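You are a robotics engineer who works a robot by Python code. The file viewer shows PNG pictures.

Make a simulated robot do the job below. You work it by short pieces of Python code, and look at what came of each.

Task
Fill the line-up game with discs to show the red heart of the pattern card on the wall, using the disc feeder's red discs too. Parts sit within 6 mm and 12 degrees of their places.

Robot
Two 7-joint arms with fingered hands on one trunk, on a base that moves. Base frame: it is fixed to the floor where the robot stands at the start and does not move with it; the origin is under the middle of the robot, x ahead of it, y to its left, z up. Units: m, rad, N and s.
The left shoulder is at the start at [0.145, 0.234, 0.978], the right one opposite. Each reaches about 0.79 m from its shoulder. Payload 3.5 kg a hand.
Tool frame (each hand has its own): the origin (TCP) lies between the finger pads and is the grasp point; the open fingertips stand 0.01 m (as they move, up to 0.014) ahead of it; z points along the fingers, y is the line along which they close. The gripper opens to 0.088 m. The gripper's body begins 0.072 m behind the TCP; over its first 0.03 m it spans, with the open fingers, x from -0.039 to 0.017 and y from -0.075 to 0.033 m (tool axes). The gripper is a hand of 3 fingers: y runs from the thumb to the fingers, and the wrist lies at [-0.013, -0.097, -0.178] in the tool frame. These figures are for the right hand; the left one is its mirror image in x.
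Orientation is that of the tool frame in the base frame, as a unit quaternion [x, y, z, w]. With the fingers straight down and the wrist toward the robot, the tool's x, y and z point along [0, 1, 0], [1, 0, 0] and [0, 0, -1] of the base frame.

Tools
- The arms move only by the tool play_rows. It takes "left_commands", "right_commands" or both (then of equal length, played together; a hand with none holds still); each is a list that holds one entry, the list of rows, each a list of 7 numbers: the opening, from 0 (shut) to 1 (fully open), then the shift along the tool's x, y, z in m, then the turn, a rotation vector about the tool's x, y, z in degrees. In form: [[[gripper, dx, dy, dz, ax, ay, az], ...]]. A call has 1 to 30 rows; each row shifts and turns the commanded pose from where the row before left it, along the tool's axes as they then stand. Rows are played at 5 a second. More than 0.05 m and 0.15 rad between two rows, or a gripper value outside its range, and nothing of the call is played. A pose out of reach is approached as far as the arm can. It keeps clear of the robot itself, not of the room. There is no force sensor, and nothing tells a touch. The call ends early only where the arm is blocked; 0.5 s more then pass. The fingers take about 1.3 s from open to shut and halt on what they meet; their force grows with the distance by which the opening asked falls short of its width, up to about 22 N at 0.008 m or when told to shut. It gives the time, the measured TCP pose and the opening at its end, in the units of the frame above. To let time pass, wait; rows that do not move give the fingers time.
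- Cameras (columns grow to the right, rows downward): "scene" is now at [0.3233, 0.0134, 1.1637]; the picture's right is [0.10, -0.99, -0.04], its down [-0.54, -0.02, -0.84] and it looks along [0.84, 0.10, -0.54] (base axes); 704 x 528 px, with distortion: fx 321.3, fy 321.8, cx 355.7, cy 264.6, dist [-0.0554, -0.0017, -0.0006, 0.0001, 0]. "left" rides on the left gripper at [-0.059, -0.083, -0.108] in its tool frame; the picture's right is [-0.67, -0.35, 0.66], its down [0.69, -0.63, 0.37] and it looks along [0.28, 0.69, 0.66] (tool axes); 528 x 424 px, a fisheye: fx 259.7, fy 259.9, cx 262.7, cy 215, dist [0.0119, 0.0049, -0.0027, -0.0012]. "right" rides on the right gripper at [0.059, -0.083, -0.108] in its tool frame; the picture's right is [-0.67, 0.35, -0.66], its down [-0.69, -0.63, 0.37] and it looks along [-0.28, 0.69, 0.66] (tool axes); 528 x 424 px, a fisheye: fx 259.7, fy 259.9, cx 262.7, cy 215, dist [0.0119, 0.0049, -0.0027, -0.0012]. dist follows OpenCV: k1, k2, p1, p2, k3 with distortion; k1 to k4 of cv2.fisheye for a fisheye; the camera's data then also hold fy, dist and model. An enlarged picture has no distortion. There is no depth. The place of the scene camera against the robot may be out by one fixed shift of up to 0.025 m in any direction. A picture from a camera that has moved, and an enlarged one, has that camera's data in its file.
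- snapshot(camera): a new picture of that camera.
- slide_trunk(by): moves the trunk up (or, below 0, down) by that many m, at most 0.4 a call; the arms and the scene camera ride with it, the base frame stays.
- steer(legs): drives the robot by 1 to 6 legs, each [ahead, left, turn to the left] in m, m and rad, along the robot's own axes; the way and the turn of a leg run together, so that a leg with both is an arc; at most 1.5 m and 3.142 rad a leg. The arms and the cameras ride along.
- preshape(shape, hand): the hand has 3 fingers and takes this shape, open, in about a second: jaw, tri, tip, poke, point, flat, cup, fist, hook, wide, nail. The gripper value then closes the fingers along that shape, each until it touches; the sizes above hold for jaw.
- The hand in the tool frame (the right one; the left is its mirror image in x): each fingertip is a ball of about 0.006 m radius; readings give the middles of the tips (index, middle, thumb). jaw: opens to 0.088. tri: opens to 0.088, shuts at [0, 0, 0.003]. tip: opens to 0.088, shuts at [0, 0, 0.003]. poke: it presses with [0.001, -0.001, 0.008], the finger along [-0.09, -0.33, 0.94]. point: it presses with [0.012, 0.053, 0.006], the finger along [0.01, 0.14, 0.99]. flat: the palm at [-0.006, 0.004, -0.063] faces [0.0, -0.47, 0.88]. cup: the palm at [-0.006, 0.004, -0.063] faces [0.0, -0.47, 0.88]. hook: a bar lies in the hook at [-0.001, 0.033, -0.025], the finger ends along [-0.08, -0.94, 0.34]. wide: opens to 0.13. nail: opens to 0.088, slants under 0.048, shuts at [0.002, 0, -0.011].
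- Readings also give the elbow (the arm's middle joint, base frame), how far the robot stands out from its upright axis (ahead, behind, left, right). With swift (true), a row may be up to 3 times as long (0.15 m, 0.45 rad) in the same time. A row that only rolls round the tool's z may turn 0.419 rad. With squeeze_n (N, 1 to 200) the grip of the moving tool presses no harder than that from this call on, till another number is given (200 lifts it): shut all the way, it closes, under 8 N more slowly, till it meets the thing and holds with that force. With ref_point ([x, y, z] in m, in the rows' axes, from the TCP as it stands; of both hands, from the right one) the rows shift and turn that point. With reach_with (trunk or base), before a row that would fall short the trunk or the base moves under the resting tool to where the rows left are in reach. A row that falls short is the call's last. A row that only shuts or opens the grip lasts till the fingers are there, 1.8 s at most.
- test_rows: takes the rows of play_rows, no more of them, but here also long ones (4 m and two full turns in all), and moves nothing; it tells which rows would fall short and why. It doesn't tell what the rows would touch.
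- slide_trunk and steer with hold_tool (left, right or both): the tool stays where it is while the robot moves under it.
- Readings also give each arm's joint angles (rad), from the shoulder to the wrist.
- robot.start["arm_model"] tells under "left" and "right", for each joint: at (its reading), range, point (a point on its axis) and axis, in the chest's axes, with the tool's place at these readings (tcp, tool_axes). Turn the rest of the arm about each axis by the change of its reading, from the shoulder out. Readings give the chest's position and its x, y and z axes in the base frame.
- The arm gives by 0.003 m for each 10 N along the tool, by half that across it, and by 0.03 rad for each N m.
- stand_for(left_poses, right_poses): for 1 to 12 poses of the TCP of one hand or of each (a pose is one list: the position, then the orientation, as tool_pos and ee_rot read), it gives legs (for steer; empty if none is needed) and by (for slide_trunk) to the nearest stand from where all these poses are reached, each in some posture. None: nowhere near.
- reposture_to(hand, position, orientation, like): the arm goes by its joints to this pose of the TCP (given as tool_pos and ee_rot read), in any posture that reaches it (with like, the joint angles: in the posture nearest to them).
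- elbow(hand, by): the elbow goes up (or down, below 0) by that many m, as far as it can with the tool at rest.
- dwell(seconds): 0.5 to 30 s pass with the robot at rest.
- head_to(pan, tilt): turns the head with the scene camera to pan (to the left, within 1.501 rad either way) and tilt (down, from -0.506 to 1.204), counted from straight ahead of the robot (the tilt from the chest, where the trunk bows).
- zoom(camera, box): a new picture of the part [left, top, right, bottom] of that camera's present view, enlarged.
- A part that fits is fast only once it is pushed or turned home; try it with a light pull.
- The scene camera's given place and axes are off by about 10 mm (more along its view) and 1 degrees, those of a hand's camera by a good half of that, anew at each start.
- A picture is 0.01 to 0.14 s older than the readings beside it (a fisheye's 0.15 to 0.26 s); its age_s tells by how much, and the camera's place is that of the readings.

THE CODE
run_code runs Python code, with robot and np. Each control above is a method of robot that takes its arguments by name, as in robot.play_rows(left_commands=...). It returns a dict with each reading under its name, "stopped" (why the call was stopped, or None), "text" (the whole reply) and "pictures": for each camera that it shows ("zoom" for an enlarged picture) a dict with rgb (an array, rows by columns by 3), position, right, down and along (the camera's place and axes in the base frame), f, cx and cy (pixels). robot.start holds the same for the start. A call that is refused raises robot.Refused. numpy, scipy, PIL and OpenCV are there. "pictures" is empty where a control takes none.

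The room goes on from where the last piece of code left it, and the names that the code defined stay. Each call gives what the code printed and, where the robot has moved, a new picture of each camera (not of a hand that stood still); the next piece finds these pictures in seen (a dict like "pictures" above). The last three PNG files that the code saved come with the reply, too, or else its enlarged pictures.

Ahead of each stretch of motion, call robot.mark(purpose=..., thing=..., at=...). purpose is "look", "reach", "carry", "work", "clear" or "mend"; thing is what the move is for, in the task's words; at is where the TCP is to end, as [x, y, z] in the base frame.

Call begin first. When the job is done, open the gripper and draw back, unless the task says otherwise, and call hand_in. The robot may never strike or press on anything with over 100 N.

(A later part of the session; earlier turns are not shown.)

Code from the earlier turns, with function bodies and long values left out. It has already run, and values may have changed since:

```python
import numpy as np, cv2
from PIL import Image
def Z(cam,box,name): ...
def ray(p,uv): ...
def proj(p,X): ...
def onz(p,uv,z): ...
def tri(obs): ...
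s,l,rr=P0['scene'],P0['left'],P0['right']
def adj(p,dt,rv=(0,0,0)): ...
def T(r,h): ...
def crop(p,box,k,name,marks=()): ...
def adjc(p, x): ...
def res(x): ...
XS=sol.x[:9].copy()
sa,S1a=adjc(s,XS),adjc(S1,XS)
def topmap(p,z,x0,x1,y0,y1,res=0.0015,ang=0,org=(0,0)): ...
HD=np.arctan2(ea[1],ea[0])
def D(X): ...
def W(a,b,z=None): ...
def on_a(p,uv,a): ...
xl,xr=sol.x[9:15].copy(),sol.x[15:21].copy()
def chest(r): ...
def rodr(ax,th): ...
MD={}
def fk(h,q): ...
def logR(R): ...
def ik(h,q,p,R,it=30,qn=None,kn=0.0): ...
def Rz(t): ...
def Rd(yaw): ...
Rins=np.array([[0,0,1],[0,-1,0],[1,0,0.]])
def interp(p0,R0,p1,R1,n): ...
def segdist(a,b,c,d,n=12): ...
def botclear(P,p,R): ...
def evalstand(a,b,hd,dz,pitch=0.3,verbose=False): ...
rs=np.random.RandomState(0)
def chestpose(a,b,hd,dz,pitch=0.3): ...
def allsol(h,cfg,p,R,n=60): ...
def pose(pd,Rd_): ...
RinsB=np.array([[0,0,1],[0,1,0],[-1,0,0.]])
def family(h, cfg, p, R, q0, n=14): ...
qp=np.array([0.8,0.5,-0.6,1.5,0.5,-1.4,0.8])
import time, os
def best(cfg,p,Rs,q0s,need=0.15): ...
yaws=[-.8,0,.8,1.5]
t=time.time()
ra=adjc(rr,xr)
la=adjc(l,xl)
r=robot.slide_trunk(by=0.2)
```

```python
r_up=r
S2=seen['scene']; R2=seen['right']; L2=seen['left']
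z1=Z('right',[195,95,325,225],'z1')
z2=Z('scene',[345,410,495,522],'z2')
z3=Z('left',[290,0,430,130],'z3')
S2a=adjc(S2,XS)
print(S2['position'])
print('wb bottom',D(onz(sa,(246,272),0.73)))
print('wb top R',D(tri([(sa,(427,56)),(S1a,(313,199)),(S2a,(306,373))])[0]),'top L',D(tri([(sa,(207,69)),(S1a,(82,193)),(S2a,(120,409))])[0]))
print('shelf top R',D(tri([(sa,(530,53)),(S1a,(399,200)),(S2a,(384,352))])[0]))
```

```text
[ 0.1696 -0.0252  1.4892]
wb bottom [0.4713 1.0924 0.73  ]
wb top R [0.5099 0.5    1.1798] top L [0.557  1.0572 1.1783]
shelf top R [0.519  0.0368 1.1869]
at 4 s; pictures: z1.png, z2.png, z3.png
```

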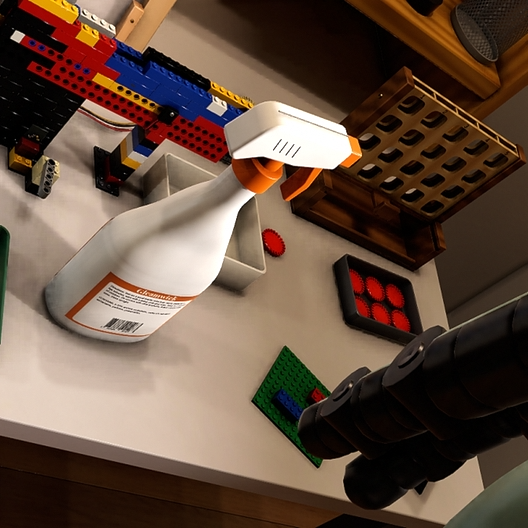

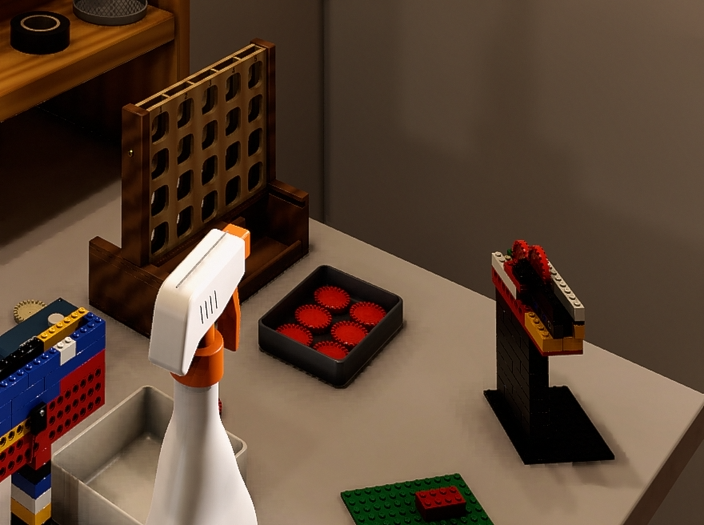

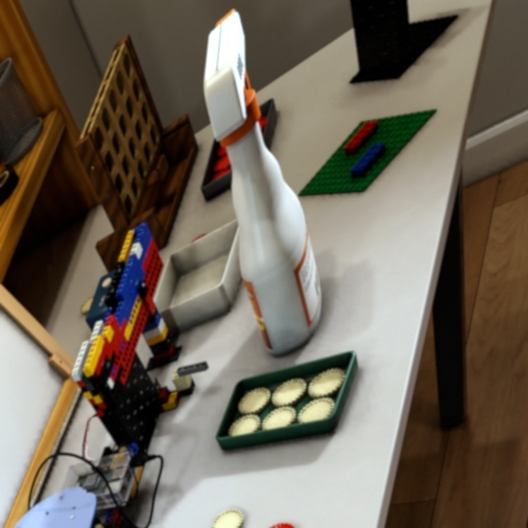

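```python
print('cream9',D(onz(adjc(z2,XS),(30,312),0.735)))
def chestpose(a,b,hd,dz):
    k=dz/0.2
    return np.array([a,b,0])+Rz(hd)@np.array([0.083-0.085*k,0,0.979+0.221*k]),Rz(hd)@rodr(np.array([0,1.,0]),0.381-0.291*k)
def swiv(P):
    s_,e_,w_=P[1],P[3],P[5]; n=(w_-s_)/np.linalg.norm(w_-s_); v=(e_-s_)-((e_-s_)@n)*n
    d=np.array([0,0,-1.])+n[2]*n; d/=np.linalg.norm(d)
    return np.degrees(np.arctan2(np.cross(d,v)@n,d@v))
def table(h,cfg,p,R,sw=(30,60,90,120),n=80):
    cp_,cR_=chestpose(*cfg); rng=MD[h]['rng']; sols=[]
    for _ in range(n):
        q=rs.uniform(rng[:,0],rng[:,1]); q[:4]=[rs.uniform(0,2),rs.uniform(0,1.7),rs.uniform(-1.7,.7),1.6]
        q,e=ik(h,q,cR_.T@(np.array(p)-cp_),cR_.T@R,it=40)
        if e<1e-3:
            P=fk(h,q)[2]@cR_.T+cp_; sols.append((q,P[3],swiv(P)*(-1 if h=='right' else 1)))
    for sg in (-1,1):
        for s_ in sw:
            c=[o for o in sols if np.sign(o[0][5])==sg and abs(o[2]-s_)<15]
            if c:
                o=min(c,key=lambda o:abs(o[2]-s_)); print('    sw %4.0f'%o[2],np.round(o[0],2),np.round(o[1],2))
cp,cR=chest(r)
for h in ('left','right'): print(h,swiv(fk(h,r[h+'_joint angles'])[2]@cR.T+cp))
cfg=(-.2,.45,0,.2)
for n,p,R in [('faceins',(.415,.13,.935),Rd(0)),('hand90',(.2,.45,1.10),Rd(1.57)),('hand45',(.2,.45,1.10),Rd(.8)),('red-45',(.27,.14,.74),Rd(-.8)),('red+45',(.27,.14,.74),Rd(.8)),('A',(.415,.13,.93),Rins),('B',(.415,.13,.93),RinsB),('cr9',(.46,.33,.74),Rd(0))]:
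    print(n); table('right',cfg,p,R,n=150)
```

```text
cream9 [0.4726 0.3209 0.735 ]
left 90.12650542294872
right -85.35904819390296
faceins
    sw   29 [ 0.74  0.53 -0.04  1.39  0.95 -1.64  0.64] [0.05 0.09 1.01]
    sw   61 [ 0.83  0.86 -0.5   1.39  1.17 -1.37  0.84] [0.05 0.02 1.08]
    sw   94 [ 1.15  1.11 -1.17  1.41  1.33 -1.    0.99] [ 0.06 -0.    1.17]
    sw  117 [ 1.51  1.14 -1.76  1.41  1.41 -0.69  1.08] [0.08 0.01 1.24]
    sw   68 [ 0.88  0.93 -0.63  1.4  -2.65  1.3  -2.98] [0.05 0.01 1.09]
    sw   93 [ 1.14  1.1  -1.15  1.41 -2.35  1.01 -2.69] [ 0.06 -0.    1.17]
    sw  118 [ 1.52  1.13 -1.77  1.41 -2.08  0.68 -2.41] [0.08 0.02 1.24]
hand90
    sw   30 [ 1.06  0.26 -0.3   1.87  2.18 -2.43  0.67] [0.11 0.2  1.06]
    sw   61 [ 1.24  0.63 -0.66  1.89  2.1  -1.76  0.35] [0.13 0.12 1.14]
    sw   89 [ 1.56  0.88 -1.12  1.9   2.18 -1.24  0.1 ] [0.12 0.08 1.24]
    sw  117 [ 2.02  0.94 -1.72  1.9   2.49 -0.78 -0.31] [0.1  0.1  1.35]
    sw   30 [ 1.06  0.25 -0.3   1.87 -2.83  2.43  1.94] [0.11 0.2  1.06]
    sw   57 [ 1.21  0.58 -0.61  1.88 -2.2   1.84  2.37] [0.13 0.12 1.13]
    sw   86 [ 1.53  0.86 -1.08  1.9  -1.68  1.28  2.55] [0.13 0.08 1.23]
    sw  119 [ 2.06  0.94 -1.76  1.9  -1.01  0.75  2.4 ] [0.1  0.1  1.36]
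hand45
    sw   31 [ 1.02  0.2  -0.38  2.11  1.91 -2.71  1.56] [0.11 0.21 1.04]
    sw   60 [ 1.22  0.58 -0.67  2.12  1.74 -2.04  1.37] [0.13 0.13 1.13]
    sw   91 [ 1.6   0.88 -1.13  2.14  1.67 -1.43  1.3 ] [0.13 0.09 1.25]
    sw  115 [ 2.01  0.95 -1.61  2.15  1.63 -0.97  1.26] [0.1  0.1  1.35]
    sw   34 [ 1.03  0.24 -0.4   2.11  2.84  2.63  2.49] [0.11 0.2  1.05]
    sw   68 [ 1.3   0.68 -0.78  2.13 -2.61  1.87 -2.98] [0.13 0.11 1.16]
    sw   90 [ 1.59  0.87 -1.12  2.14 -2.3   1.44 -2.67] [0.13 0.09 1.25]
    sw  112 [ 1.96  0.95 -1.55  2.15 -2.06  1.02 -2.43] [0.1  0.09 1.34]
red-45
    sw   29 [ 0.26  0.36 -0.27  1.59  0.3  -1.66  1.67] [-0.08  0.12  0.92]
    sw   60 [ 0.43  0.69 -0.7   1.6   0.61 -1.68  2.08] [-0.04  0.04  0.98]
    sw   88 [ 0.73  0.9  -1.2   1.62  0.81 -1.58  2.4 ] [0.02 0.01 1.05]
    sw  123 [ 1.23  0.9  -1.94  1.62  0.96 -1.31  2.74] [0.09 0.04 1.14]
    sw   40 [ 0.3   0.49 -0.42  1.6   2.54  1.68 -2.34] [-0.07  0.08  0.94]
    sw   59 [ 0.42  0.69 -0.69  1.6   2.72  1.68 -2.09] [-0.04  0.04  0.98]
    sw  131 [ 1.33  0.85 -2.1   1.61 -2.84  1.23 -1.01] [0.11 0.06 1.15]
red+45
    sw   33 [ 0.28  0.47  0.01  1.38  1.35 -1.37 -0.53] [-0.07  0.08  0.94]
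    sw   53 [ 0.3   0.69 -0.27  1.39  1.47 -1.12 -0.48] [-0.07  0.03  0.97]
    sw   90 [ 0.54  1.02 -0.91  1.4   1.72 -0.64 -0.5 ] [-0.03 -0.02  1.05]
    sw  120 [ 0.95  1.13 -1.61  1.41  2.27 -0.24 -0.89] [ 0.03 -0.02  1.12]
    sw   30 [ 0.28  0.44  0.05  1.38 -2.61  1.4   1.81] [-0.07  0.09  0.94]
    sw   62 [ 0.34  0.78 -0.41  1.39 -2.16  1.01  2.13] [-0.06  0.01  0.99]
    sw   91 [ 0.56  1.03 -0.93  1.4  -1.73  0.62  2.32] [-0.03 -0.02  1.06]
    sw  118 [ 0.92  1.13 -1.55  1.41 -1.1   0.27  2.19] [ 0.02 -0.02  1.12]
A
    sw   29 [ 0.42  0.33 -0.33  1.41 -0.81 -1.2  -2.86] [-0.03  0.13  0.93]
    sw   60 [ 0.58  0.61 -0.78  1.42 -0.36 -1.57 -2.51] [0.01 0.07 0.98]
    sw   90 [ 0.88  0.79 -1.3   1.43  0.11 -1.85 -2.1 ] [0.06 0.05 1.05]
    sw  123 [ 1.27  0.77 -1.94  1.42  0.61 -2.   -1.65] [0.11 0.08 1.13]
    sw   30 [ 0.42  0.33 -0.33  1.41  1.68  1.2  -0.37] [-0.03  0.13  0.93]
    sw   63 [ 0.61  0.64 -0.82  1.42  1.88  1.6  -0.28] [0.01 0.07 0.99]
    sw   90 [ 0.88  0.79 -1.31  1.43  2.08  1.86 -0.13] [0.06 0.05 1.06]
    sw  123 [ 1.28  0.77 -1.95  1.42  2.43  2.    0.17] [0.11 0.08 1.13]
B
    sw   30 [ 0.37  0.49  0.09  1.29  2.19 -0.87 -2.83] [-0.05  0.07  0.95]
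    sw   91 [ 0.62  1.05 -0.92  1.31 -2.42 -0.61  2.33] [-0.01 -0.02  1.07]
    sw  119 [ 0.99  1.15 -1.58  1.32 -1.71 -0.9   2.08] [ 0.03 -0.02  1.13]
    sw   28 [ 0.37  0.47  0.12  1.29 -1.45  0.9  -0.14] [-0.05  0.08  0.95]
    sw   59 [ 0.4   0.78 -0.33  1.29 -0.65  0.6  -0.42] [-0.04  0.01  1.  ]
    sw   89 [ 0.59  1.03 -0.86  1.31  0.33  0.59 -1.07] [-0.02 -0.02  1.06]
    sw  119 [ 0.98  1.15 -1.57  1.31  0.95  0.89 -1.53] [ 0.03 -0.02  1.13]
cr9
at 4 s; pictures: none, as the robot has not moved
```

```python
def Rfrom(y,z):
    y=np.array(y,float);z=np.array(z,float);z/=np.linalg.norm(z);y-=z*(y@z);y/=np.linalg.norm(y);return np.stack([np.cross(y,z),y,z],1)
print(r['left_joint angles'])
for n,p,R in [('tray0',(.1,.67,.74),Rd(0)),('tray+45',(.1,.67,.74),Rd(.8)),('tray-45',(.1,.67,.74),Rd(-.8)),('loose0',(.1,.87,.74),Rd(0)),('loose45',(.1,.87,.74),Rd(.8)),
   ('H2',(.2,.45,1.10),Rfrom((1,0,0),(0,-1,0))),('H2far',(.27,.42,1.08),Rfrom((1,0,0),(0,-1,0))),('H4',(.27,.42,1.08),Rfrom((1,1,0),(1,-1,0))),('H3',(.25,.42,1.06),Rfrom((1,0,0),(0,-1,-1)))]:
    print(n); table('left',cfg,p,R,sw=(-60,-90,-115) if False else (60,90,115),n=120)
```

```text
[1.55, 1.208, -1.075, 1.918, 1.754, -1.695, 1.599]
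tray0
    sw   57 [-0.06  0.81 -0.74  2.16  0.25 -1.29  1.43] [-0.18  0.9   0.97]
    sw   91 [ 0.49  1.07 -1.41  2.18  0.25 -1.38  2.07] [-0.05  0.93  1.05]
    sw  118 [ 1.    1.01 -2.03  2.17  0.28 -1.45  2.56] [0.04 0.9  1.1 ]
    sw   52 [-0.1   0.76 -0.69  2.16  2.68  1.28 -2.5 ] [-0.19  0.89  0.97]
    sw   90 [ 0.48  1.07 -1.4   2.18  2.62  1.37 -1.86] [-0.06  0.93  1.05]
    sw  117 [ 0.99  1.01 -2.01  2.17  2.59  1.45 -1.43] [0.04 0.9  1.1 ]
tray+45
    sw   54 [ 0.29  0.74 -1.09  2.09  0.69 -2.21  2.76] [-0.09  0.87  0.96]
    sw   91 [ 0.88  0.83 -1.75  2.1   1.02 -2.12 -2.98] [0.04 0.86 1.05]
    sw  121 [ 1.31  0.63 -2.25  2.09  1.12 -1.83 -2.7 ] [0.12 0.79 1.12]
    sw   67 [ 0.49  0.81 -1.32  2.1   2.41  2.22 -1.73] [-0.04  0.88  0.99]
    sw   81 [ 0.71  0.84 -1.57  2.1   2.58  2.17 -1.48] [0.01 0.87 1.03]
    sw  101 [ 1.03  0.79 -1.93  2.1   2.84  2.03 -1.1 ] [0.08 0.84 1.08]
tray-45
    sw   58 [-0.15  0.75 -0.41  2.05  1.   -0.99 -0.05] [-0.2   0.89  0.97]
    sw   90 [ 0.19  1.12 -0.94  2.07  0.67 -0.63  0.49] [-0.12  0.95  1.05]
    sw  115 [ 0.69  1.24 -1.58  2.08  0.12 -0.52  1.24] [-0.03  0.95  1.11]
    sw   63 [-0.12  0.82 -0.48  2.05 -2.66  0.93  2.67] [-0.19  0.9   0.98]
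    sw   90 [ 0.19  1.12 -0.94  2.07 -2.8   0.63 -2.98] [-0.12  0.95  1.05]
    sw  121 [ 0.83  1.23 -1.75  2.07  2.84  0.53 -1.95] [-0.01  0.94  1.12]
loose0
    sw   61 [-0.4   0.62  0.11  1.92  0.89 -0.94  0.25] [-0.28  0.87  0.98]
    sw   89 [-0.38  1.02 -0.2   1.92  0.65 -0.67  0.73] [-0.25  0.94  1.05]
    sw  115 [-0.18  1.35 -0.63  1.94  0.22 -0.54  1.42] [-0.18  0.98  1.11]
    sw   65 [-0.41  0.69  0.07  1.92 -2.75  0.89  2.98] [-0.28  0.88  0.99]
    sw   91 [-0.38  1.04 -0.22  1.92 -2.84  0.66 -2.72] [-0.24  0.95  1.05]
    sw  127 [ 0.05  1.46 -0.95  1.95  2.84  0.55 -1.62] [-0.15  0.99  1.14]
loose45
    sw   55 [-0.32  0.63 -0.11  2.02  0.36 -1.42  1.59] [-0.25  0.86  0.96]
    sw   92 [-0.12  1.13 -0.58  2.03  0.46 -1.42  2.18] [-0.18  0.96  1.05]
    sw  112 [ 0.19  1.33 -1.04  2.04  0.49 -1.39  2.49] [-0.12  0.97  1.1 ]
    sw   87 [-0.17  1.06 -0.5   2.03  2.78  1.42 -1.86] [-0.2   0.95  1.04]
    sw  111 [ 0.18  1.32 -1.02  2.04  2.84  1.39 -1.45] [-0.12  0.97  1.1 ]
H2
    sw   60 [ 0.57  0.84 -0.75  2.32  0.26 -0.5   2.51] [-0.01  0.88  1.02]
    sw   85 [ 0.94  1.06 -1.19  2.33 -0.38 -0.61 -2.86] [0.04 0.91 1.12]
    sw  111 [ 1.5   1.09 -1.82  2.33 -0.6  -0.95 -2.21] [0.09 0.88 1.23]
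    sw   70 [ 0.7   0.94 -0.9   2.32  2.84  0.5  -0.49] [0.01 0.9  1.06]
    sw   90 [ 1.05  1.09 -1.31  2.33  2.34  0.66  0.1 ] [0.05 0.91 1.14]
    sw  116 [ 1.6   1.07 -1.94  2.33  1.99  1.03  0.48] [0.09 0.87 1.25]
H2far
    sw   62 [ 0.74  0.73 -0.84  2.01  0.2  -0.35  2.51] [0.04 0.85 1.03]
    sw   88 [ 1.11  0.92 -1.31  2.02 -0.59 -0.52 -2.61] [0.08 0.86 1.13]
    sw  115 [ 1.56  0.91 -1.86  2.02 -0.69 -0.88 -2.02] [0.12 0.83 1.23]
    sw   54 [ 0.65  0.65 -0.73  2.   -2.84  0.39 -1.19] [0.02 0.83 1.  ]
    sw   90 [ 1.13  0.92 -1.34  2.02  2.26  0.54  0.3 ] [0.09 0.86 1.13]
    sw  113 [ 1.54  0.92 -1.83  2.02  2.    0.86  0.65] [0.12 0.83 1.22]
H4
    sw   58 [ 0.88  0.45 -1.16  2.12 -0.05 -1.83 -2.82] [0.07 0.76 1.01]
    sw   90 [ 1.33  0.55 -1.57  2.13  0.4  -2.18 -2.19] [0.14 0.75 1.13]
    sw  116 [ 1.71  0.48 -1.91  2.12  0.78 -2.33 -1.67] [0.16 0.7  1.23]
    sw   57 [ 0.87  0.44 -1.15  2.12  1.95  1.81 -0.83] [0.07 0.76 1.01]
    sw   87 [ 1.29  0.54 -1.53  2.12  2.    2.15 -0.6 ] [0.13 0.75 1.12]
    sw  113 [ 1.68  0.49 -1.88  2.12  2.17  2.33 -0.3 ] [0.16 0.71 1.22]
H3
    sw   60 [ 0.97  0.65 -0.77  2.14  1.07 -1.44  2.1 ] [0.09 0.81 1.07]
    sw   89 [ 1.37  0.9  -1.24  2.16  0.95 -1.08  2.4 ] [0.11 0.84 1.19]
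    sw  109 [ 1.72  0.94 -1.64  2.16  0.77 -0.86  2.7 ] [0.12 0.82 1.27]
    sw   95 [ 1.46  0.92 -1.35  2.16 -2.78  1.01 -1.21] [0.12 0.84 1.21]
    sw  111 [ 1.74  0.94 -1.67  2.16 -2.83  0.85 -0.86] [0.12 0.82 1.28]
at 4 s; pictures: none, as the robot has not moved
```

```python
def HO(psi,tau):
    RL=Rz(psi)@Rfrom((1,0,0),(0,-np.sin(tau),-np.cos(tau)))
    RR=Rfrom(-RL[:,2],RL[:,0])
    return RL,RR
def near(h,cfg,p,R,q0,sw=88):
    o=family(h,cfg,p,R,np.array(q0,float),n=10); cp_,cR_=chestpose(*cfg); out=[]
    for q,e,c,mg in o:
        P=fk(h,q)[2]@cR_.T+cp_; out.append((abs(swiv(P)*(-1 if h=='right' else 1)-sw),q,e,c,mg))
    if not out: return None
    b=min(out,key=lambda t:t[0]); return np.round(b[1],2),np.round(b[2],2),'bot',round(float(b[3]),3),'mg',round(float(b[4]),2),'dsw',round(float(b[0]))
for p in [(.22,.45,1.07),(.28,.42,1.04)]:
  for psi in (0,-.4,-.8):
    for tau in (.6,.8,1.05):
        RL,RR=HO(psi,tau)
        print(p,psi,tau,'\n   L',near('left',cfg,p,RL,[1.3,.9,-1.2,2.1,.9,-1.1,2.0]),'\n   R',near('right',cfg,p,RR,[1.5,.9,-1.1,1.9,1.8,-1.2,0.3]))
```

```text
(0.22, 0.45, 1.07) 0 0.6 
   L (array([ 1.37,  0.93, -1.14,  2.28,  1.2 , -1.38,  2.37]), array([0.11, 0.85, 1.2 ]), 'bot', 0.087, 'mg', 0.23, 'dsw', 1) 
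   R (array([ 0.86,  0.87, -0.84,  1.84,  2.84, -0.69, -1.3 ]), array([0.05, 0.03, 1.08]), 'bot', 0.118, 'mg', 0.02, 'dsw', 17)
(0.22, 0.45, 1.07) 0 0.8 
   L (array([ 1.35,  1.03, -1.23,  2.32,  0.94, -1.08,  2.46]), array([0.09, 0.87, 1.2 ]), 'bot', 0.066, 'mg', 0.2, 'dsw', 3) 
   R (array([ 1.13,  1.01, -1.1 ,  1.89,  2.84, -0.57, -1.24]), array([0.08, 0.02, 1.15]), 'bot', 0.123, 'mg', 0.02, 'dsw', 2)
(0.22, 0.45, 1.07) 0 1.05 
   L (array([ 1.23,  1.08, -1.25,  2.32,  0.56, -0.81,  2.64]), array([0.07, 0.89, 1.18]), 'bot', 0.036, 'mg', 0.19, 'dsw', 3) 
   R (array([ 1.24,  0.99, -1.09,  1.91,  2.38, -0.69, -0.65]), array([0.09, 0.03, 1.17]), 'bot', 0.128, 'mg', 0.49, 'dsw', 3)
(0.22, 0.45, 1.07) -0.4 0.6 
   L (array([ 1.32,  1.  , -1.09,  2.13,  1.45, -0.99,  1.59]), array([0.1 , 0.87, 1.19]), 'bot', 0.101, 'mg', 0.38, 'dsw', 2) 
   R (array([ 0.83,  1.  , -0.96,  2.16, -0.47, -0.07,  1.66]), array([ 0.03, -0.  ,  1.09]), 'bot', 0.099, 'mg', 0.35, 'dsw', 11)
(0.22, 0.45, 1.07) -0.4 0.8 
   L (array([ 1.24,  1.04, -1.09,  2.11,  1.46, -0.73,  1.49]), array([0.08, 0.88, 1.18]), 'bot', 0.084, 'mg', 0.4, 'dsw', 2) 
   R (array([ 1.1 ,  1.09, -1.15,  2.2 ,  0.35, -0.2 ,  1.1 ]), array([ 0.06, -0.  ,  1.16]), 'bot', 0.106, 'mg', 0.32, 'dsw', 0)
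(0.22, 0.45, 1.07) -0.4 1.05 
   L (array([ 1.22,  1.09, -1.21,  2.07,  1.59, -0.36,  1.25]), array([0.07, 0.89, 1.18]), 'bot', 0.061, 'mg', 0.44, 'dsw', 3) 
   R (array([ 1.28,  1.08, -1.19,  2.19,  1.12, -0.46,  0.64]), array([0.08, 0.01, 1.19]), 'bot', 0.114, 'mg', 0.33, 'dsw', 3)
(0.22, 0.45, 1.07) -0.8 0.6 
   L (array([ 1.41,  0.98, -1.18,  1.9 ,  2.05, -0.87,  0.74]), array([0.11, 0.85, 1.21]), 'bot', 0.111, 'mg', 0.61, 'dsw', 2) 
   R (array([ 1.07,  0.99, -1.33,  2.37, -0.31, -0.99,  2.  ]), array([0.07, 0.02, 1.13]), 'bot', 0.067, 'mg', 0.14, 'dsw', 1)
(0.22, 0.45, 1.07) -0.8 0.8 
   L (array([ 1.27,  0.95, -1.09,  1.83,  2.25, -0.88,  0.6 ]), array([0.1 , 0.86, 1.18]), 'bot', 0.111, 'mg', 0.62, 'dsw', 3) 
   R (array([ 1.2 ,  1.02, -1.31,  2.4 ,  0.12, -1.01,  1.82]), array([0.08, 0.02, 1.16]), 'bot', 0.083, 'mg', 0.11, 'dsw', 2)
(0.22, 0.45, 1.07) -0.8 1.05 
   L (array([ 1.27,  0.96, -1.2 ,  1.74,  2.67, -0.79,  0.28]), array([0.1 , 0.86, 1.17]), 'bot', 0.103, 'mg', 0.2, 'dsw', 1) 
   R (array([ 1.34,  1.  , -1.26,  2.37,  0.65, -1.06,  1.6 ]), array([0.1 , 0.03, 1.2 ]), 'bot', 0.099, 'mg', 0.14, 'dsw', 3)
(0.28, 0.42, 1.04) 0 0.6 
   L (array([ 1.36,  0.79, -1.19,  2.  ,  1.11, -1.24,  2.2 ]), array([0.13, 0.81, 1.18]), 'bot', 0.076, 'mg', 0.51, 'dsw', 3) 
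   R (array([ 0.82,  0.74, -0.7 ,  1.51,  2.84, -1.02, -1.21]), array([0.06, 0.05, 1.05]), 'bot', 0.164, 'mg', 0.02, 'dsw', 25)
(0.28, 0.42, 1.04) 0 0.8 
   L (array([ 1.34,  0.87, -1.27,  2.03,  0.89, -0.95,  2.32]), array([0.12, 0.83, 1.18]), 'bot', 0.058, 'mg', 0.48, 'dsw', 2) 
   R (array([ 1.03,  0.89, -0.95,  1.58,  2.84, -0.89, -1.18]), array([0.08, 0.04, 1.11]), 'bot', 0.166, 'mg', 0.02, 'dsw', 10)
(0.28, 0.42, 1.04) 0 1.05 
   L (array([ 1.24,  0.91, -1.28,  2.03,  0.54, -0.67,  2.53]), array([0.1 , 0.85, 1.16]), 'bot', 0.038, 'mg', 0.47, 'dsw', 1) 
   R (array([ 1.28,  0.96, -1.2 ,  1.63,  2.73, -0.81, -1.  ]), array([0.1 , 0.04, 1.18]), 'bot', 0.166, 'mg', 0.14, 'dsw', 2)
(0.28, 0.42, 1.04) -0.4 0.6 
   L (array([ 1.35,  0.83, -1.18,  1.84,  1.46, -0.88,  1.41]), array([0.12, 0.82, 1.18]), 'bot', 0.11, 'mg', 0.67, 'dsw', 2) 
   R (array([ 0.76,  0.92, -0.85,  1.88,  2.84, -0.24, -1.61]), array([0.03, 0.01, 1.07]), 'bot', 0.126, 'mg', 0.02, 'dsw', 15)
(0.28, 0.42, 1.04) -0.4 0.8 
   L (array([ 1.31,  0.87, -1.2 ,  1.81,  1.55, -0.64,  1.27]), array([0.11, 0.84, 1.17]), 'bot', 0.1, 'mg', 0.7, 'dsw', 1) 
   R (array([ 1.06,  1.06, -1.14,  1.94,  2.62, -0.11, -1.26]), array([0.06, 0.  , 1.14]), 'bot', 0.133, 'mg', 0.24, 'dsw', 0)
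(0.28, 0.42, 1.04) -0.4 1.05 
   L (array([ 1.19,  0.87, -1.17,  1.76,  1.84, -0.43,  0.93]), array([0.1 , 0.85, 1.14]), 'bot', 0.087, 'mg', 0.75, 'dsw', 3) 
   R (array([ 1.12,  1.03, -1.06,  1.94,  1.65, -0.47, -0.04]), array([0.07, 0.01, 1.15]), 'bot', 0.141, 'mg', 0.57, 'dsw', 3)
(0.28, 0.42, 1.04) -0.8 0.6 
   L (array([ 1.39,  0.77, -1.18,  1.58,  2.11, -0.93,  0.56]), array([0.13, 0.8 , 1.18]), 'bot', 0.132, 'mg', 0.75, 'dsw', 2) 
   R (array([ 1.01,  1.03, -1.28,  2.14, -0.58, -0.71,  2.14]), array([0.05, 0.  , 1.12]), 'bot', 0.072, 'mg', 0.37, 'dsw', 1)
(0.28, 0.42, 1.04) -0.8 0.8 
   L (array([ 1.36,  0.77, -1.21,  1.49,  2.4 , -0.88,  0.36]), array([0.13, 0.81, 1.17]), 'bot', 0.135, 'mg', 0.46, 'dsw', 1) 
   R (array([ 1.1 ,  1.05, -1.25,  2.18, -0.05, -0.68,  1.75]), array([0.06, 0.01, 1.15]), 'bot', 0.082, 'mg', 0.33, 'dsw', 2)
(0.28, 0.42, 1.04) -0.8 1.05 
   L (array([ 1.29,  0.73, -1.19,  1.38,  2.73, -0.94,  0.2 ]), array([0.13, 0.8 , 1.15]), 'bot', 0.136, 'mg', 0.14, 'dsw', 2) 
   R (array([ 1.2 ,  1.03, -1.18,  2.16,  0.62, -0.78,  1.31]), array([0.08, 0.02, 1.17]), 'bot', 0.097, 'mg', 0.35, 'dsw', 0)
at 4 s; pictures: none, as the robot has not moved
```

```python
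tgt=W(-0.21,0.45); x,y,th=r['robot x, y, heading']
d=Rz(-th)[:2,:2]@(tgt-np.array([x,y])); t=HD-th
V=np.array([[np.sin(t)/t,-(1-np.cos(t))/t],[(1-np.cos(t))/t,np.sin(t)/t]])
v=np.linalg.solve(V,d); print(tgt,d,v,t)
for k in np.linspace(0.1,1,10):
    tk=t*k; Vk=np.array([[np.sin(tk)/tk,-(1-np.cos(tk))/tk],[(1-np.cos(tk))/tk,np.sin(tk)/tk]]); c=Vk@(v*k)
    print(D(c),D(c+Rz(tk)[:2,:2]@[0.59,0.2]),D(c+Rz(tk)[:2,:2]@[0.2,-0.56]))
robot.mark(purpose="reach", thing="discs and line-up game", at=[float(u) for u in W(0.28,0.155,1.23)])
robot.head_to(pan=-0.1,tilt=0.85)
r=robot.steer(legs=[[float(v[0]),float(v[1]),float(t)]])
print(r['text']); print(D(r['robot x, y, heading'][:2]),r['robot x, y, heading'][2]-HD)
```

```text
[ 0.8074 -0.5414] [ 0.8029 -0.5425] [ 0.6068 -0.7759] 0.6258461781946123
[-0.5388  1.2641] [0.0665 1.117 ] [-0.6699  0.6841]
[-0.5261  1.1665] [0.0873 1.0575] [-0.6206  0.5794]
[-0.5073  1.0698] [0.1117 0.9994] [-0.5649  0.478 ]
[-0.4824  0.9745] [0.1397 0.943 ] [-0.5029  0.3802]
[-0.4517  0.881 ] [0.1712 0.8884] [-0.435   0.2865]
[-0.4151  0.7895] [0.2061 0.8359] [-0.3613  0.1973]
[-0.373   0.7005] [0.2442 0.7856] [-0.2822  0.1128]
[-0.3253  0.6143] [0.2853 0.7379] [-0.1979  0.0335]
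[-0.2723  0.5313] [0.3293 0.6928] [-0.1089 -0.0404]
[-0.2143  0.4517] [0.3761 0.6506] [-0.0154 -0.1087]
clock: 11.2
left_tool_pos: [1.1408, -0.1111, 1.141]
left_ee_rot: [0.477, 0.879, 0.0, -0.001]
left_opening: 0.0878
left_shape: jaw
left_fingertips: [[-0.0053, 0.0492, 0.0021], [0.0085, 0.0502, 0.0028], [0.0003, -0.0504, 0.0013]]
left_joint angles: [1.553, 1.211, -1.073, 1.923, 1.758, -1.696, 1.6]
left_elbow: [0.7933, -0.0412, 1.2721]
right_tool_pos: [1.3804, -0.542, 1.2299]
right_ee_rot: [0.477, 0.879, -0.001, 0.0]
right_opening: 0.0877
right_shape: jaw
right_fingertips: [[0.005, 0.0489, 0.0019], [-0.0089, 0.0492, 0.0025], [-0.0003, -0.0503, 0.0005]]
right_joint angles: [1.59, 1.503, -0.929, 1.876, -2.183, 1.765, -2.902]
right_elbow: [1.2373, -0.8648, 1.3038]
trunk travel left (down, up): [-0.275, 0.18]
robot x, y, heading: [0.8094, -0.557, 0.574]
stands out: [0.588, 0.256, 0.509, 0.555]
chest position: [0.8055, -0.562, 1.1985]
chest axes: [[0.836, 0.5416, -0.0886], [-0.5438, 0.8392, -0.0007], [0.074, 0.0488, 0.9961]]
head pan, tilt: [-0.098, 0.852]
[-0.2176  0.4362] -0.05384617819461235
at 11 s; pictures: scene, right, left
```

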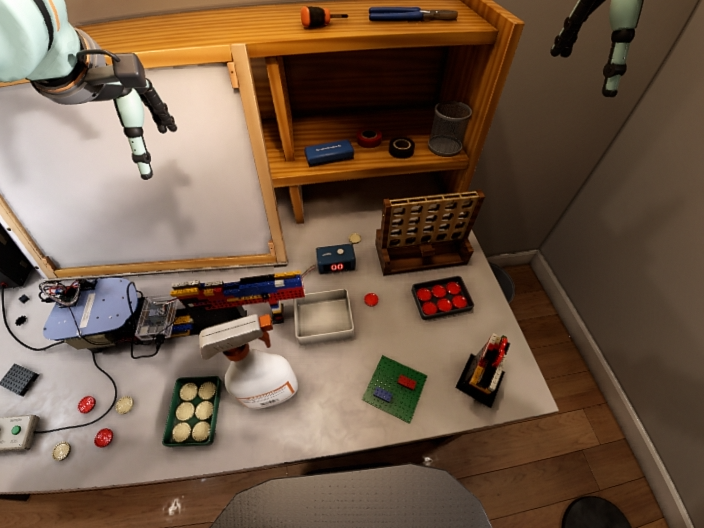

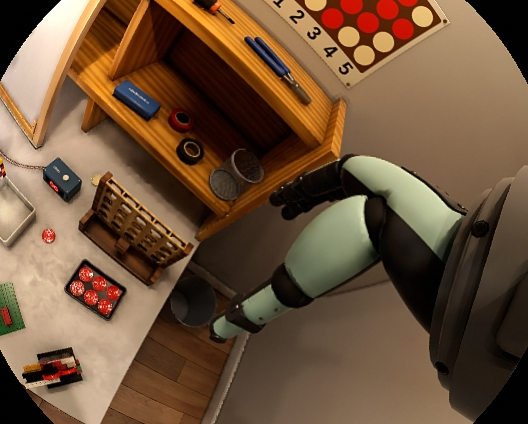

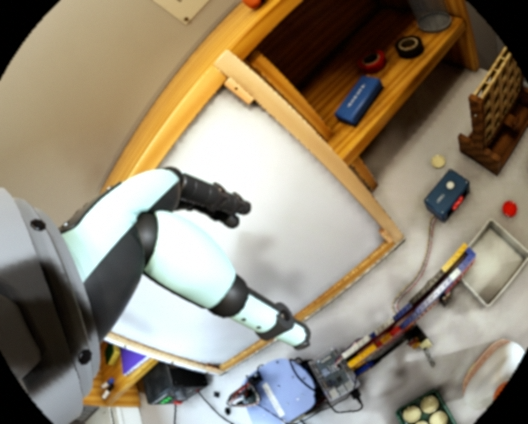

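```python
r3=r; S3=seen['scene']; R3=seen['right']; L3=seen['left']
zg=Z('scene',[370,183,490,280],'z1')
zt=Z('scene',[400,265,488,331],'z2')
zf=Z('scene',[435,325,545,412],'z3')
```

```text
at 11 s; pictures: z1.png, z2.png, z3.png
```

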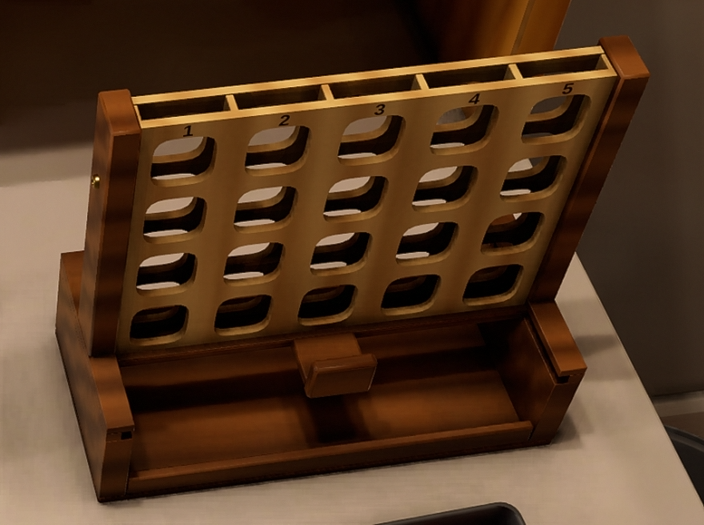

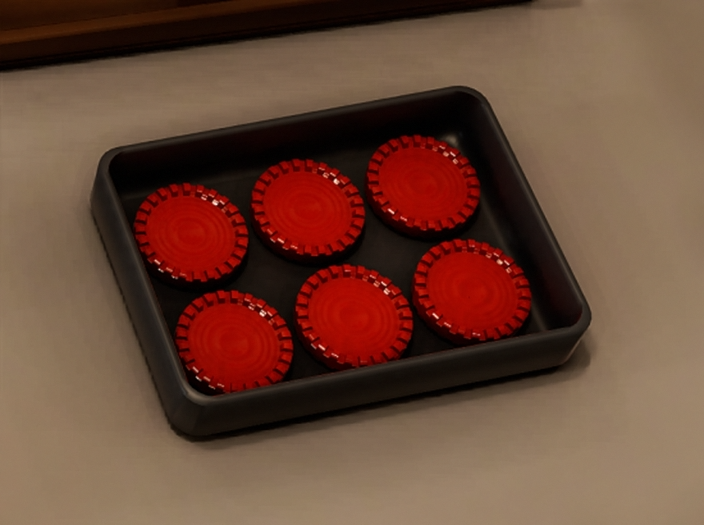

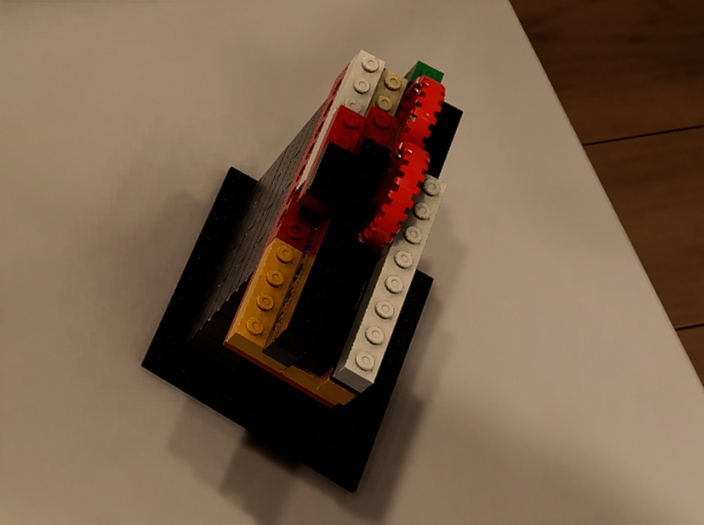

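```python
zc=Z('scene',[140,368,252,452],'z1')
zl_=Z('scene',[30,375,150,465],'z2')
zm=Z('scene',[165,215,385,345],'z3')
```

```text
at 11 s; pictures: z1.png, z2.png, z3.png
```

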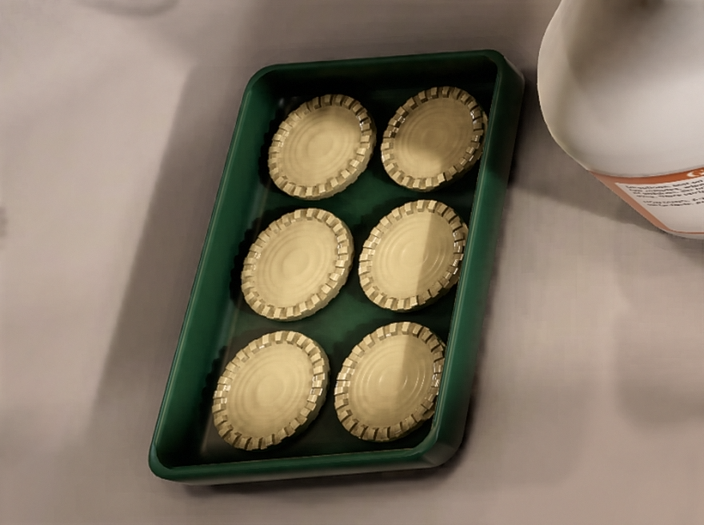

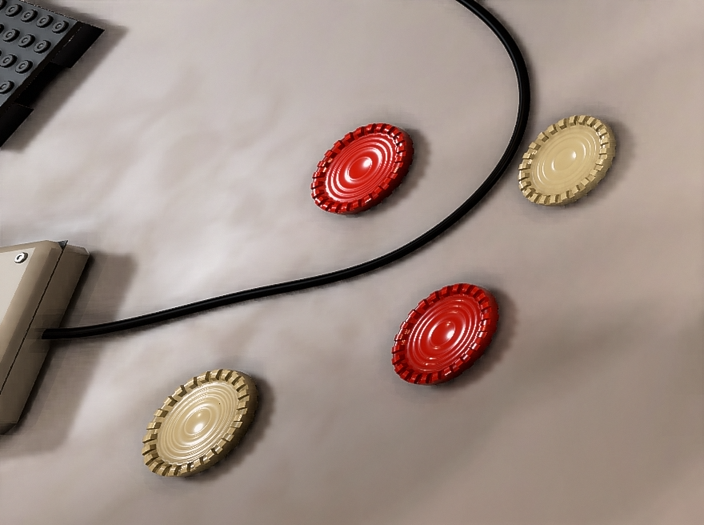

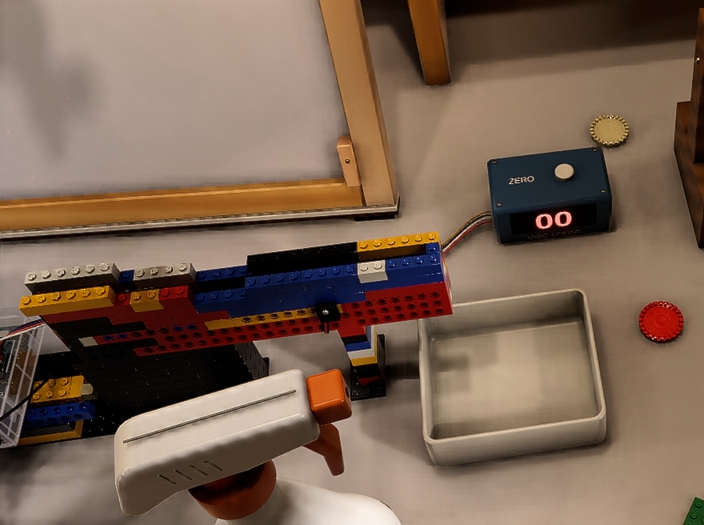

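```python
zgr=Z('right',[75,168,200,293],'z1')
ztr=Z('right',[58,253,132,327],'z2')
zfr=Z('right',[15,330,91,406],'z3')
```

```text
at 11 s; pictures: z1.png, z2.png, z3.png
```

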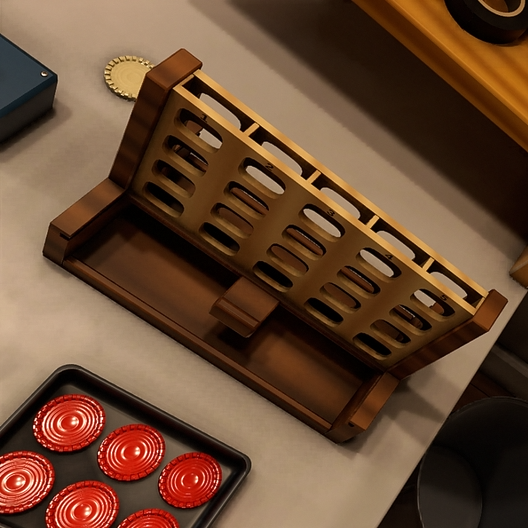

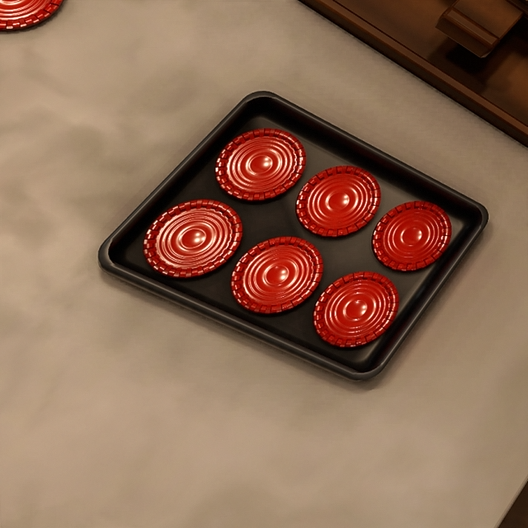

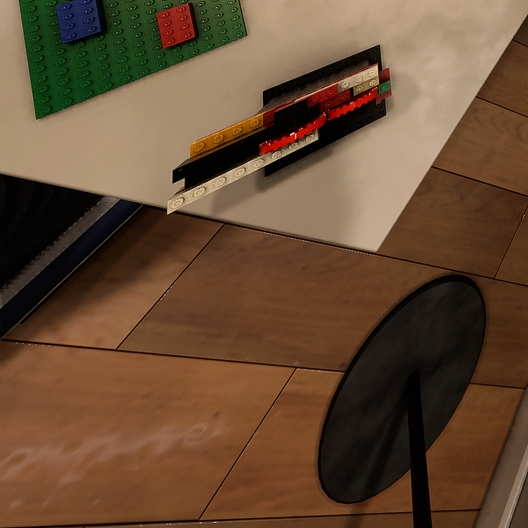

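```python
def tipsW(r,h):
    p,R=T(r,h); return np.array([p+R@np.array(t) for t in r[h+'_fingertips']])
def show(p,name,marks=(),k=1,col=(0,255,255),lines=(),grid=0):
    a=np.ascontiguousarray(p['rgb']).copy()
    if k!=1: a=cv2.resize(a,None,fx=k,fy=k,interpolation=cv2.INTER_CUBIC)
    f=lambda m:(int(round(((m[0]+.5)*k-.5)*16)),int(round(((m[1]+.5)*k-.5)*16)))
    for m in np.array(marks).reshape(-1,2):
        c=f(m)
        if abs(c[0])>1e6 or abs(c[1])>1e6: continue
        cv2.line(a,(c[0]-80,c[1]),(c[0]+80,c[1]),col,1,cv2.LINE_AA,4); cv2.line(a,(c[0],c[1]-80),(c[0],c[1]+80),col,1,cv2.LINE_AA,4)
    for L in lines:
        cv2.polylines(a,[np.array([f(m) for m in L],np.int32)],False,col,1,cv2.LINE_AA,4)
    Image.fromarray(a).save(name+'.png')
def circ(c,n,rad,N=48):
    n=np.array(n,float); n/=np.linalg.norm(n); u=np.cross(n,[1,0.1,0.2]); u/=np.linalg.norm(u); v=np.cross(n,u)
    t=np.linspace(0,2*np.pi,N); return np.array(c)+rad*(np.cos(t)[:,None]*u+np.sin(t)[:,None]*v)
def balls(p,Xs,rad=0.006): return [proj(p,circ(X,X-p['position'],rad)) for X in Xs]
za=adjc(Z('scene',[110,100,200,190],'z1'),XS); show(za,'z1',lines=balls(za,tipsW(r3,'left')))
zb=adjc(Z('scene',[535,15,645,105],'z2'),XS); show(zb,'z2',lines=balls(zb,tipsW(r3,'right')))
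zc_=Z('right',[185,170,375,360],'z3'); show(zc_,'z3',lines=balls(zc_,tipsW(r3,'right')))
```

```text
at 11 s; pictures: z1.png, z2.png, z3.png
```

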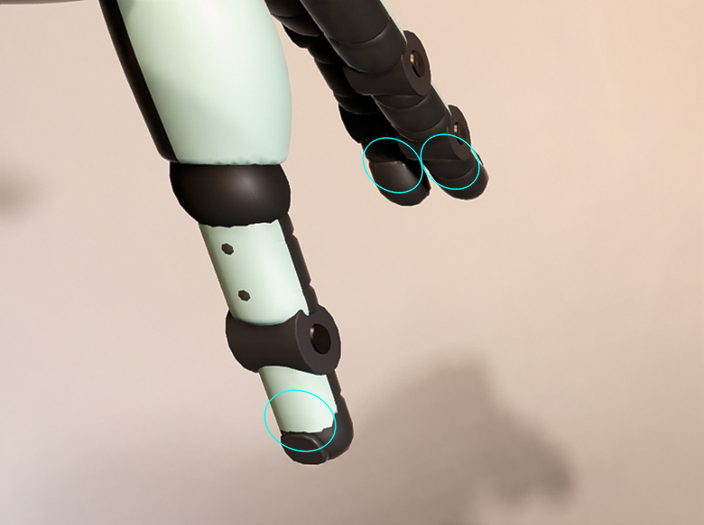

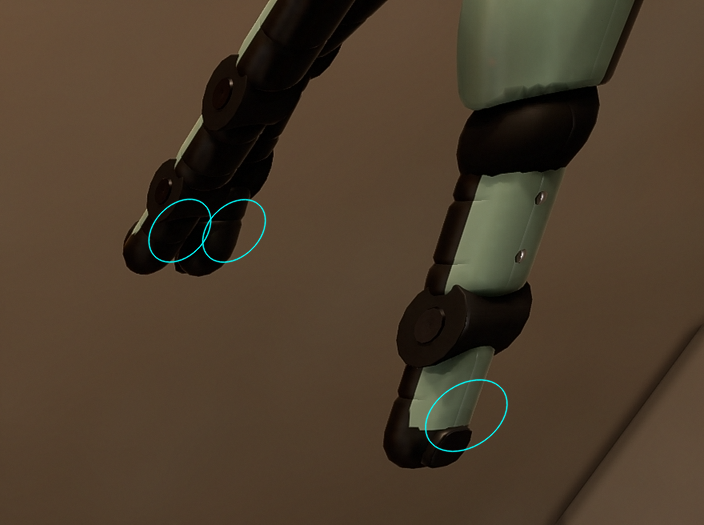

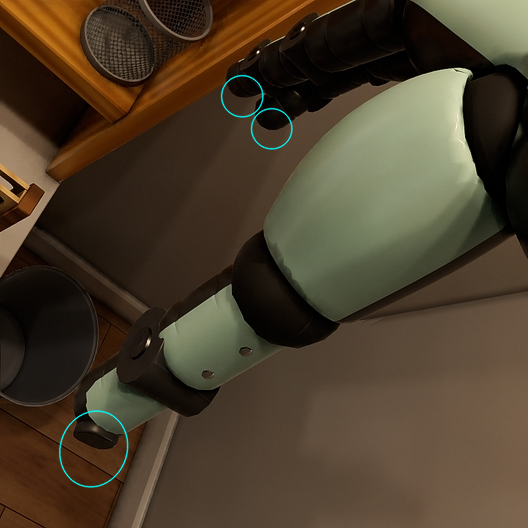

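```python
def raw(p):  # undo my own adjustment: keep the given camera data
    return p
zsl=Z('scene',[110,100,200,190],'tmp'); zsr=Z('scene',[535,15,645,105],'tmp'); zrt=zc_
zlt=Z('left',[160,170,350,360],'tmp'); show(zlt,'z1',lines=balls(zlt,tipsW(r3,'left')))
zl1=Z('left',[415,125,528,238],'z2')
zl2=Z('left',[385,350,459,424],'z3')
```

```text
at 11 s; pictures: z1.png, z2.png, z3.png
```

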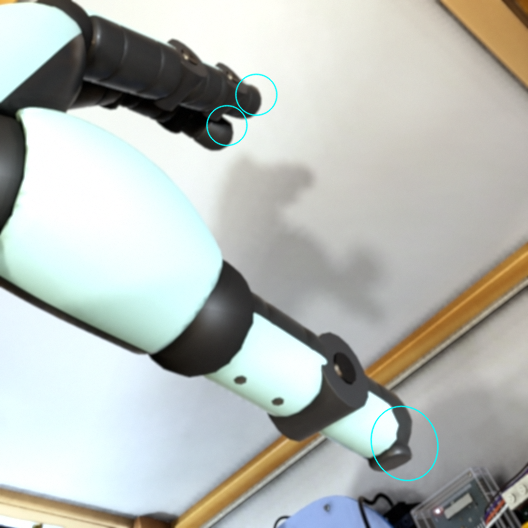

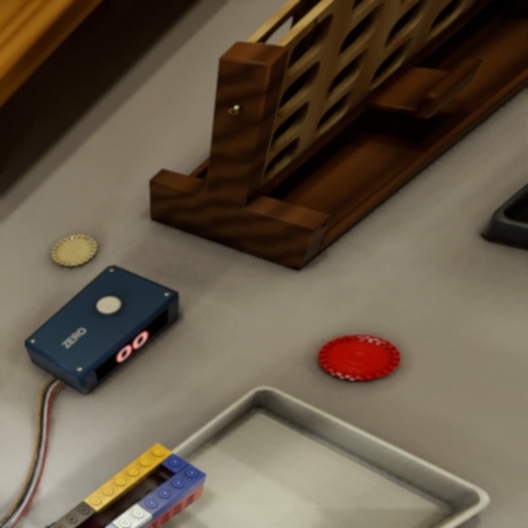

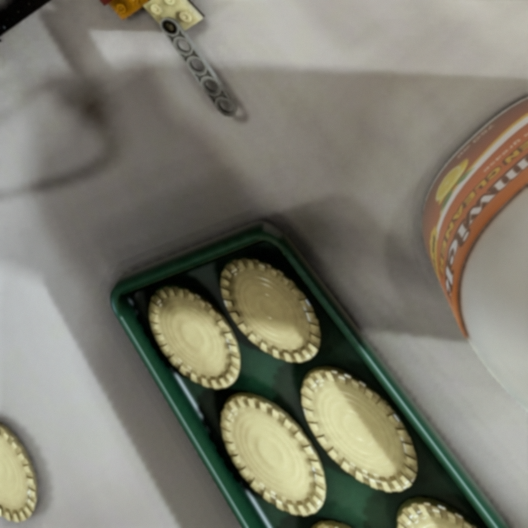

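```python
zr1=Z('right',[20,150,120,250],'z1')
def cropg(p,box,k,name,step=10,marks=(),lines=()):
    x0,y0,x1,y1=box
    a=cv2.resize(np.ascontiguousarray(p['rgb'][y0:y1,x0:x1]),None,fx=k,fy=k,interpolation=cv2.INTER_CUBIC)
    f=lambda m:(int(round(((m[0]+.5-x0)*k-.5)*16)),int(round(((m[1]+.5-y0)*k-.5)*16)))
    for m in np.array(marks).reshape(-1,2):
        c=f(m); cv2.line(a,(c[0]-80,c[1]),(c[0]+80,c[1]),(0,255,255),1,cv2.LINE_AA,4); cv2.line(a,(c[0],c[1]-80),(c[0],c[1]+80),(0,255,255),1,cv2.LINE_AA,4)
    for L in lines: cv2.polylines(a,[np.array([f(m) for m in L],np.int32)],False,(0,255,255),1,cv2.LINE_AA,4)
    if name: Image.fromarray(a).save(name+'.png')
    return a
gS=[(137,104),(229,94),(325,84),(419,74),(512,64),(603,54),(139,119),(234,109),(330,99),(425,89),(519,79),(610,69)]
gR=[(193,75),(257,124),(319,171),(376,216),(432,258),(483,296),(182,86),(246,135),(308,183),(367,228),(423,270),(475,308)]
cropg(zg,(90,25,660,145),2,'z2',marks=gS); cropg(zgr,(150,40,520,340),3,'z3',marks=gR)
```

```text
at 11 s; pictures: z1.png, z2.png, z3.png
```

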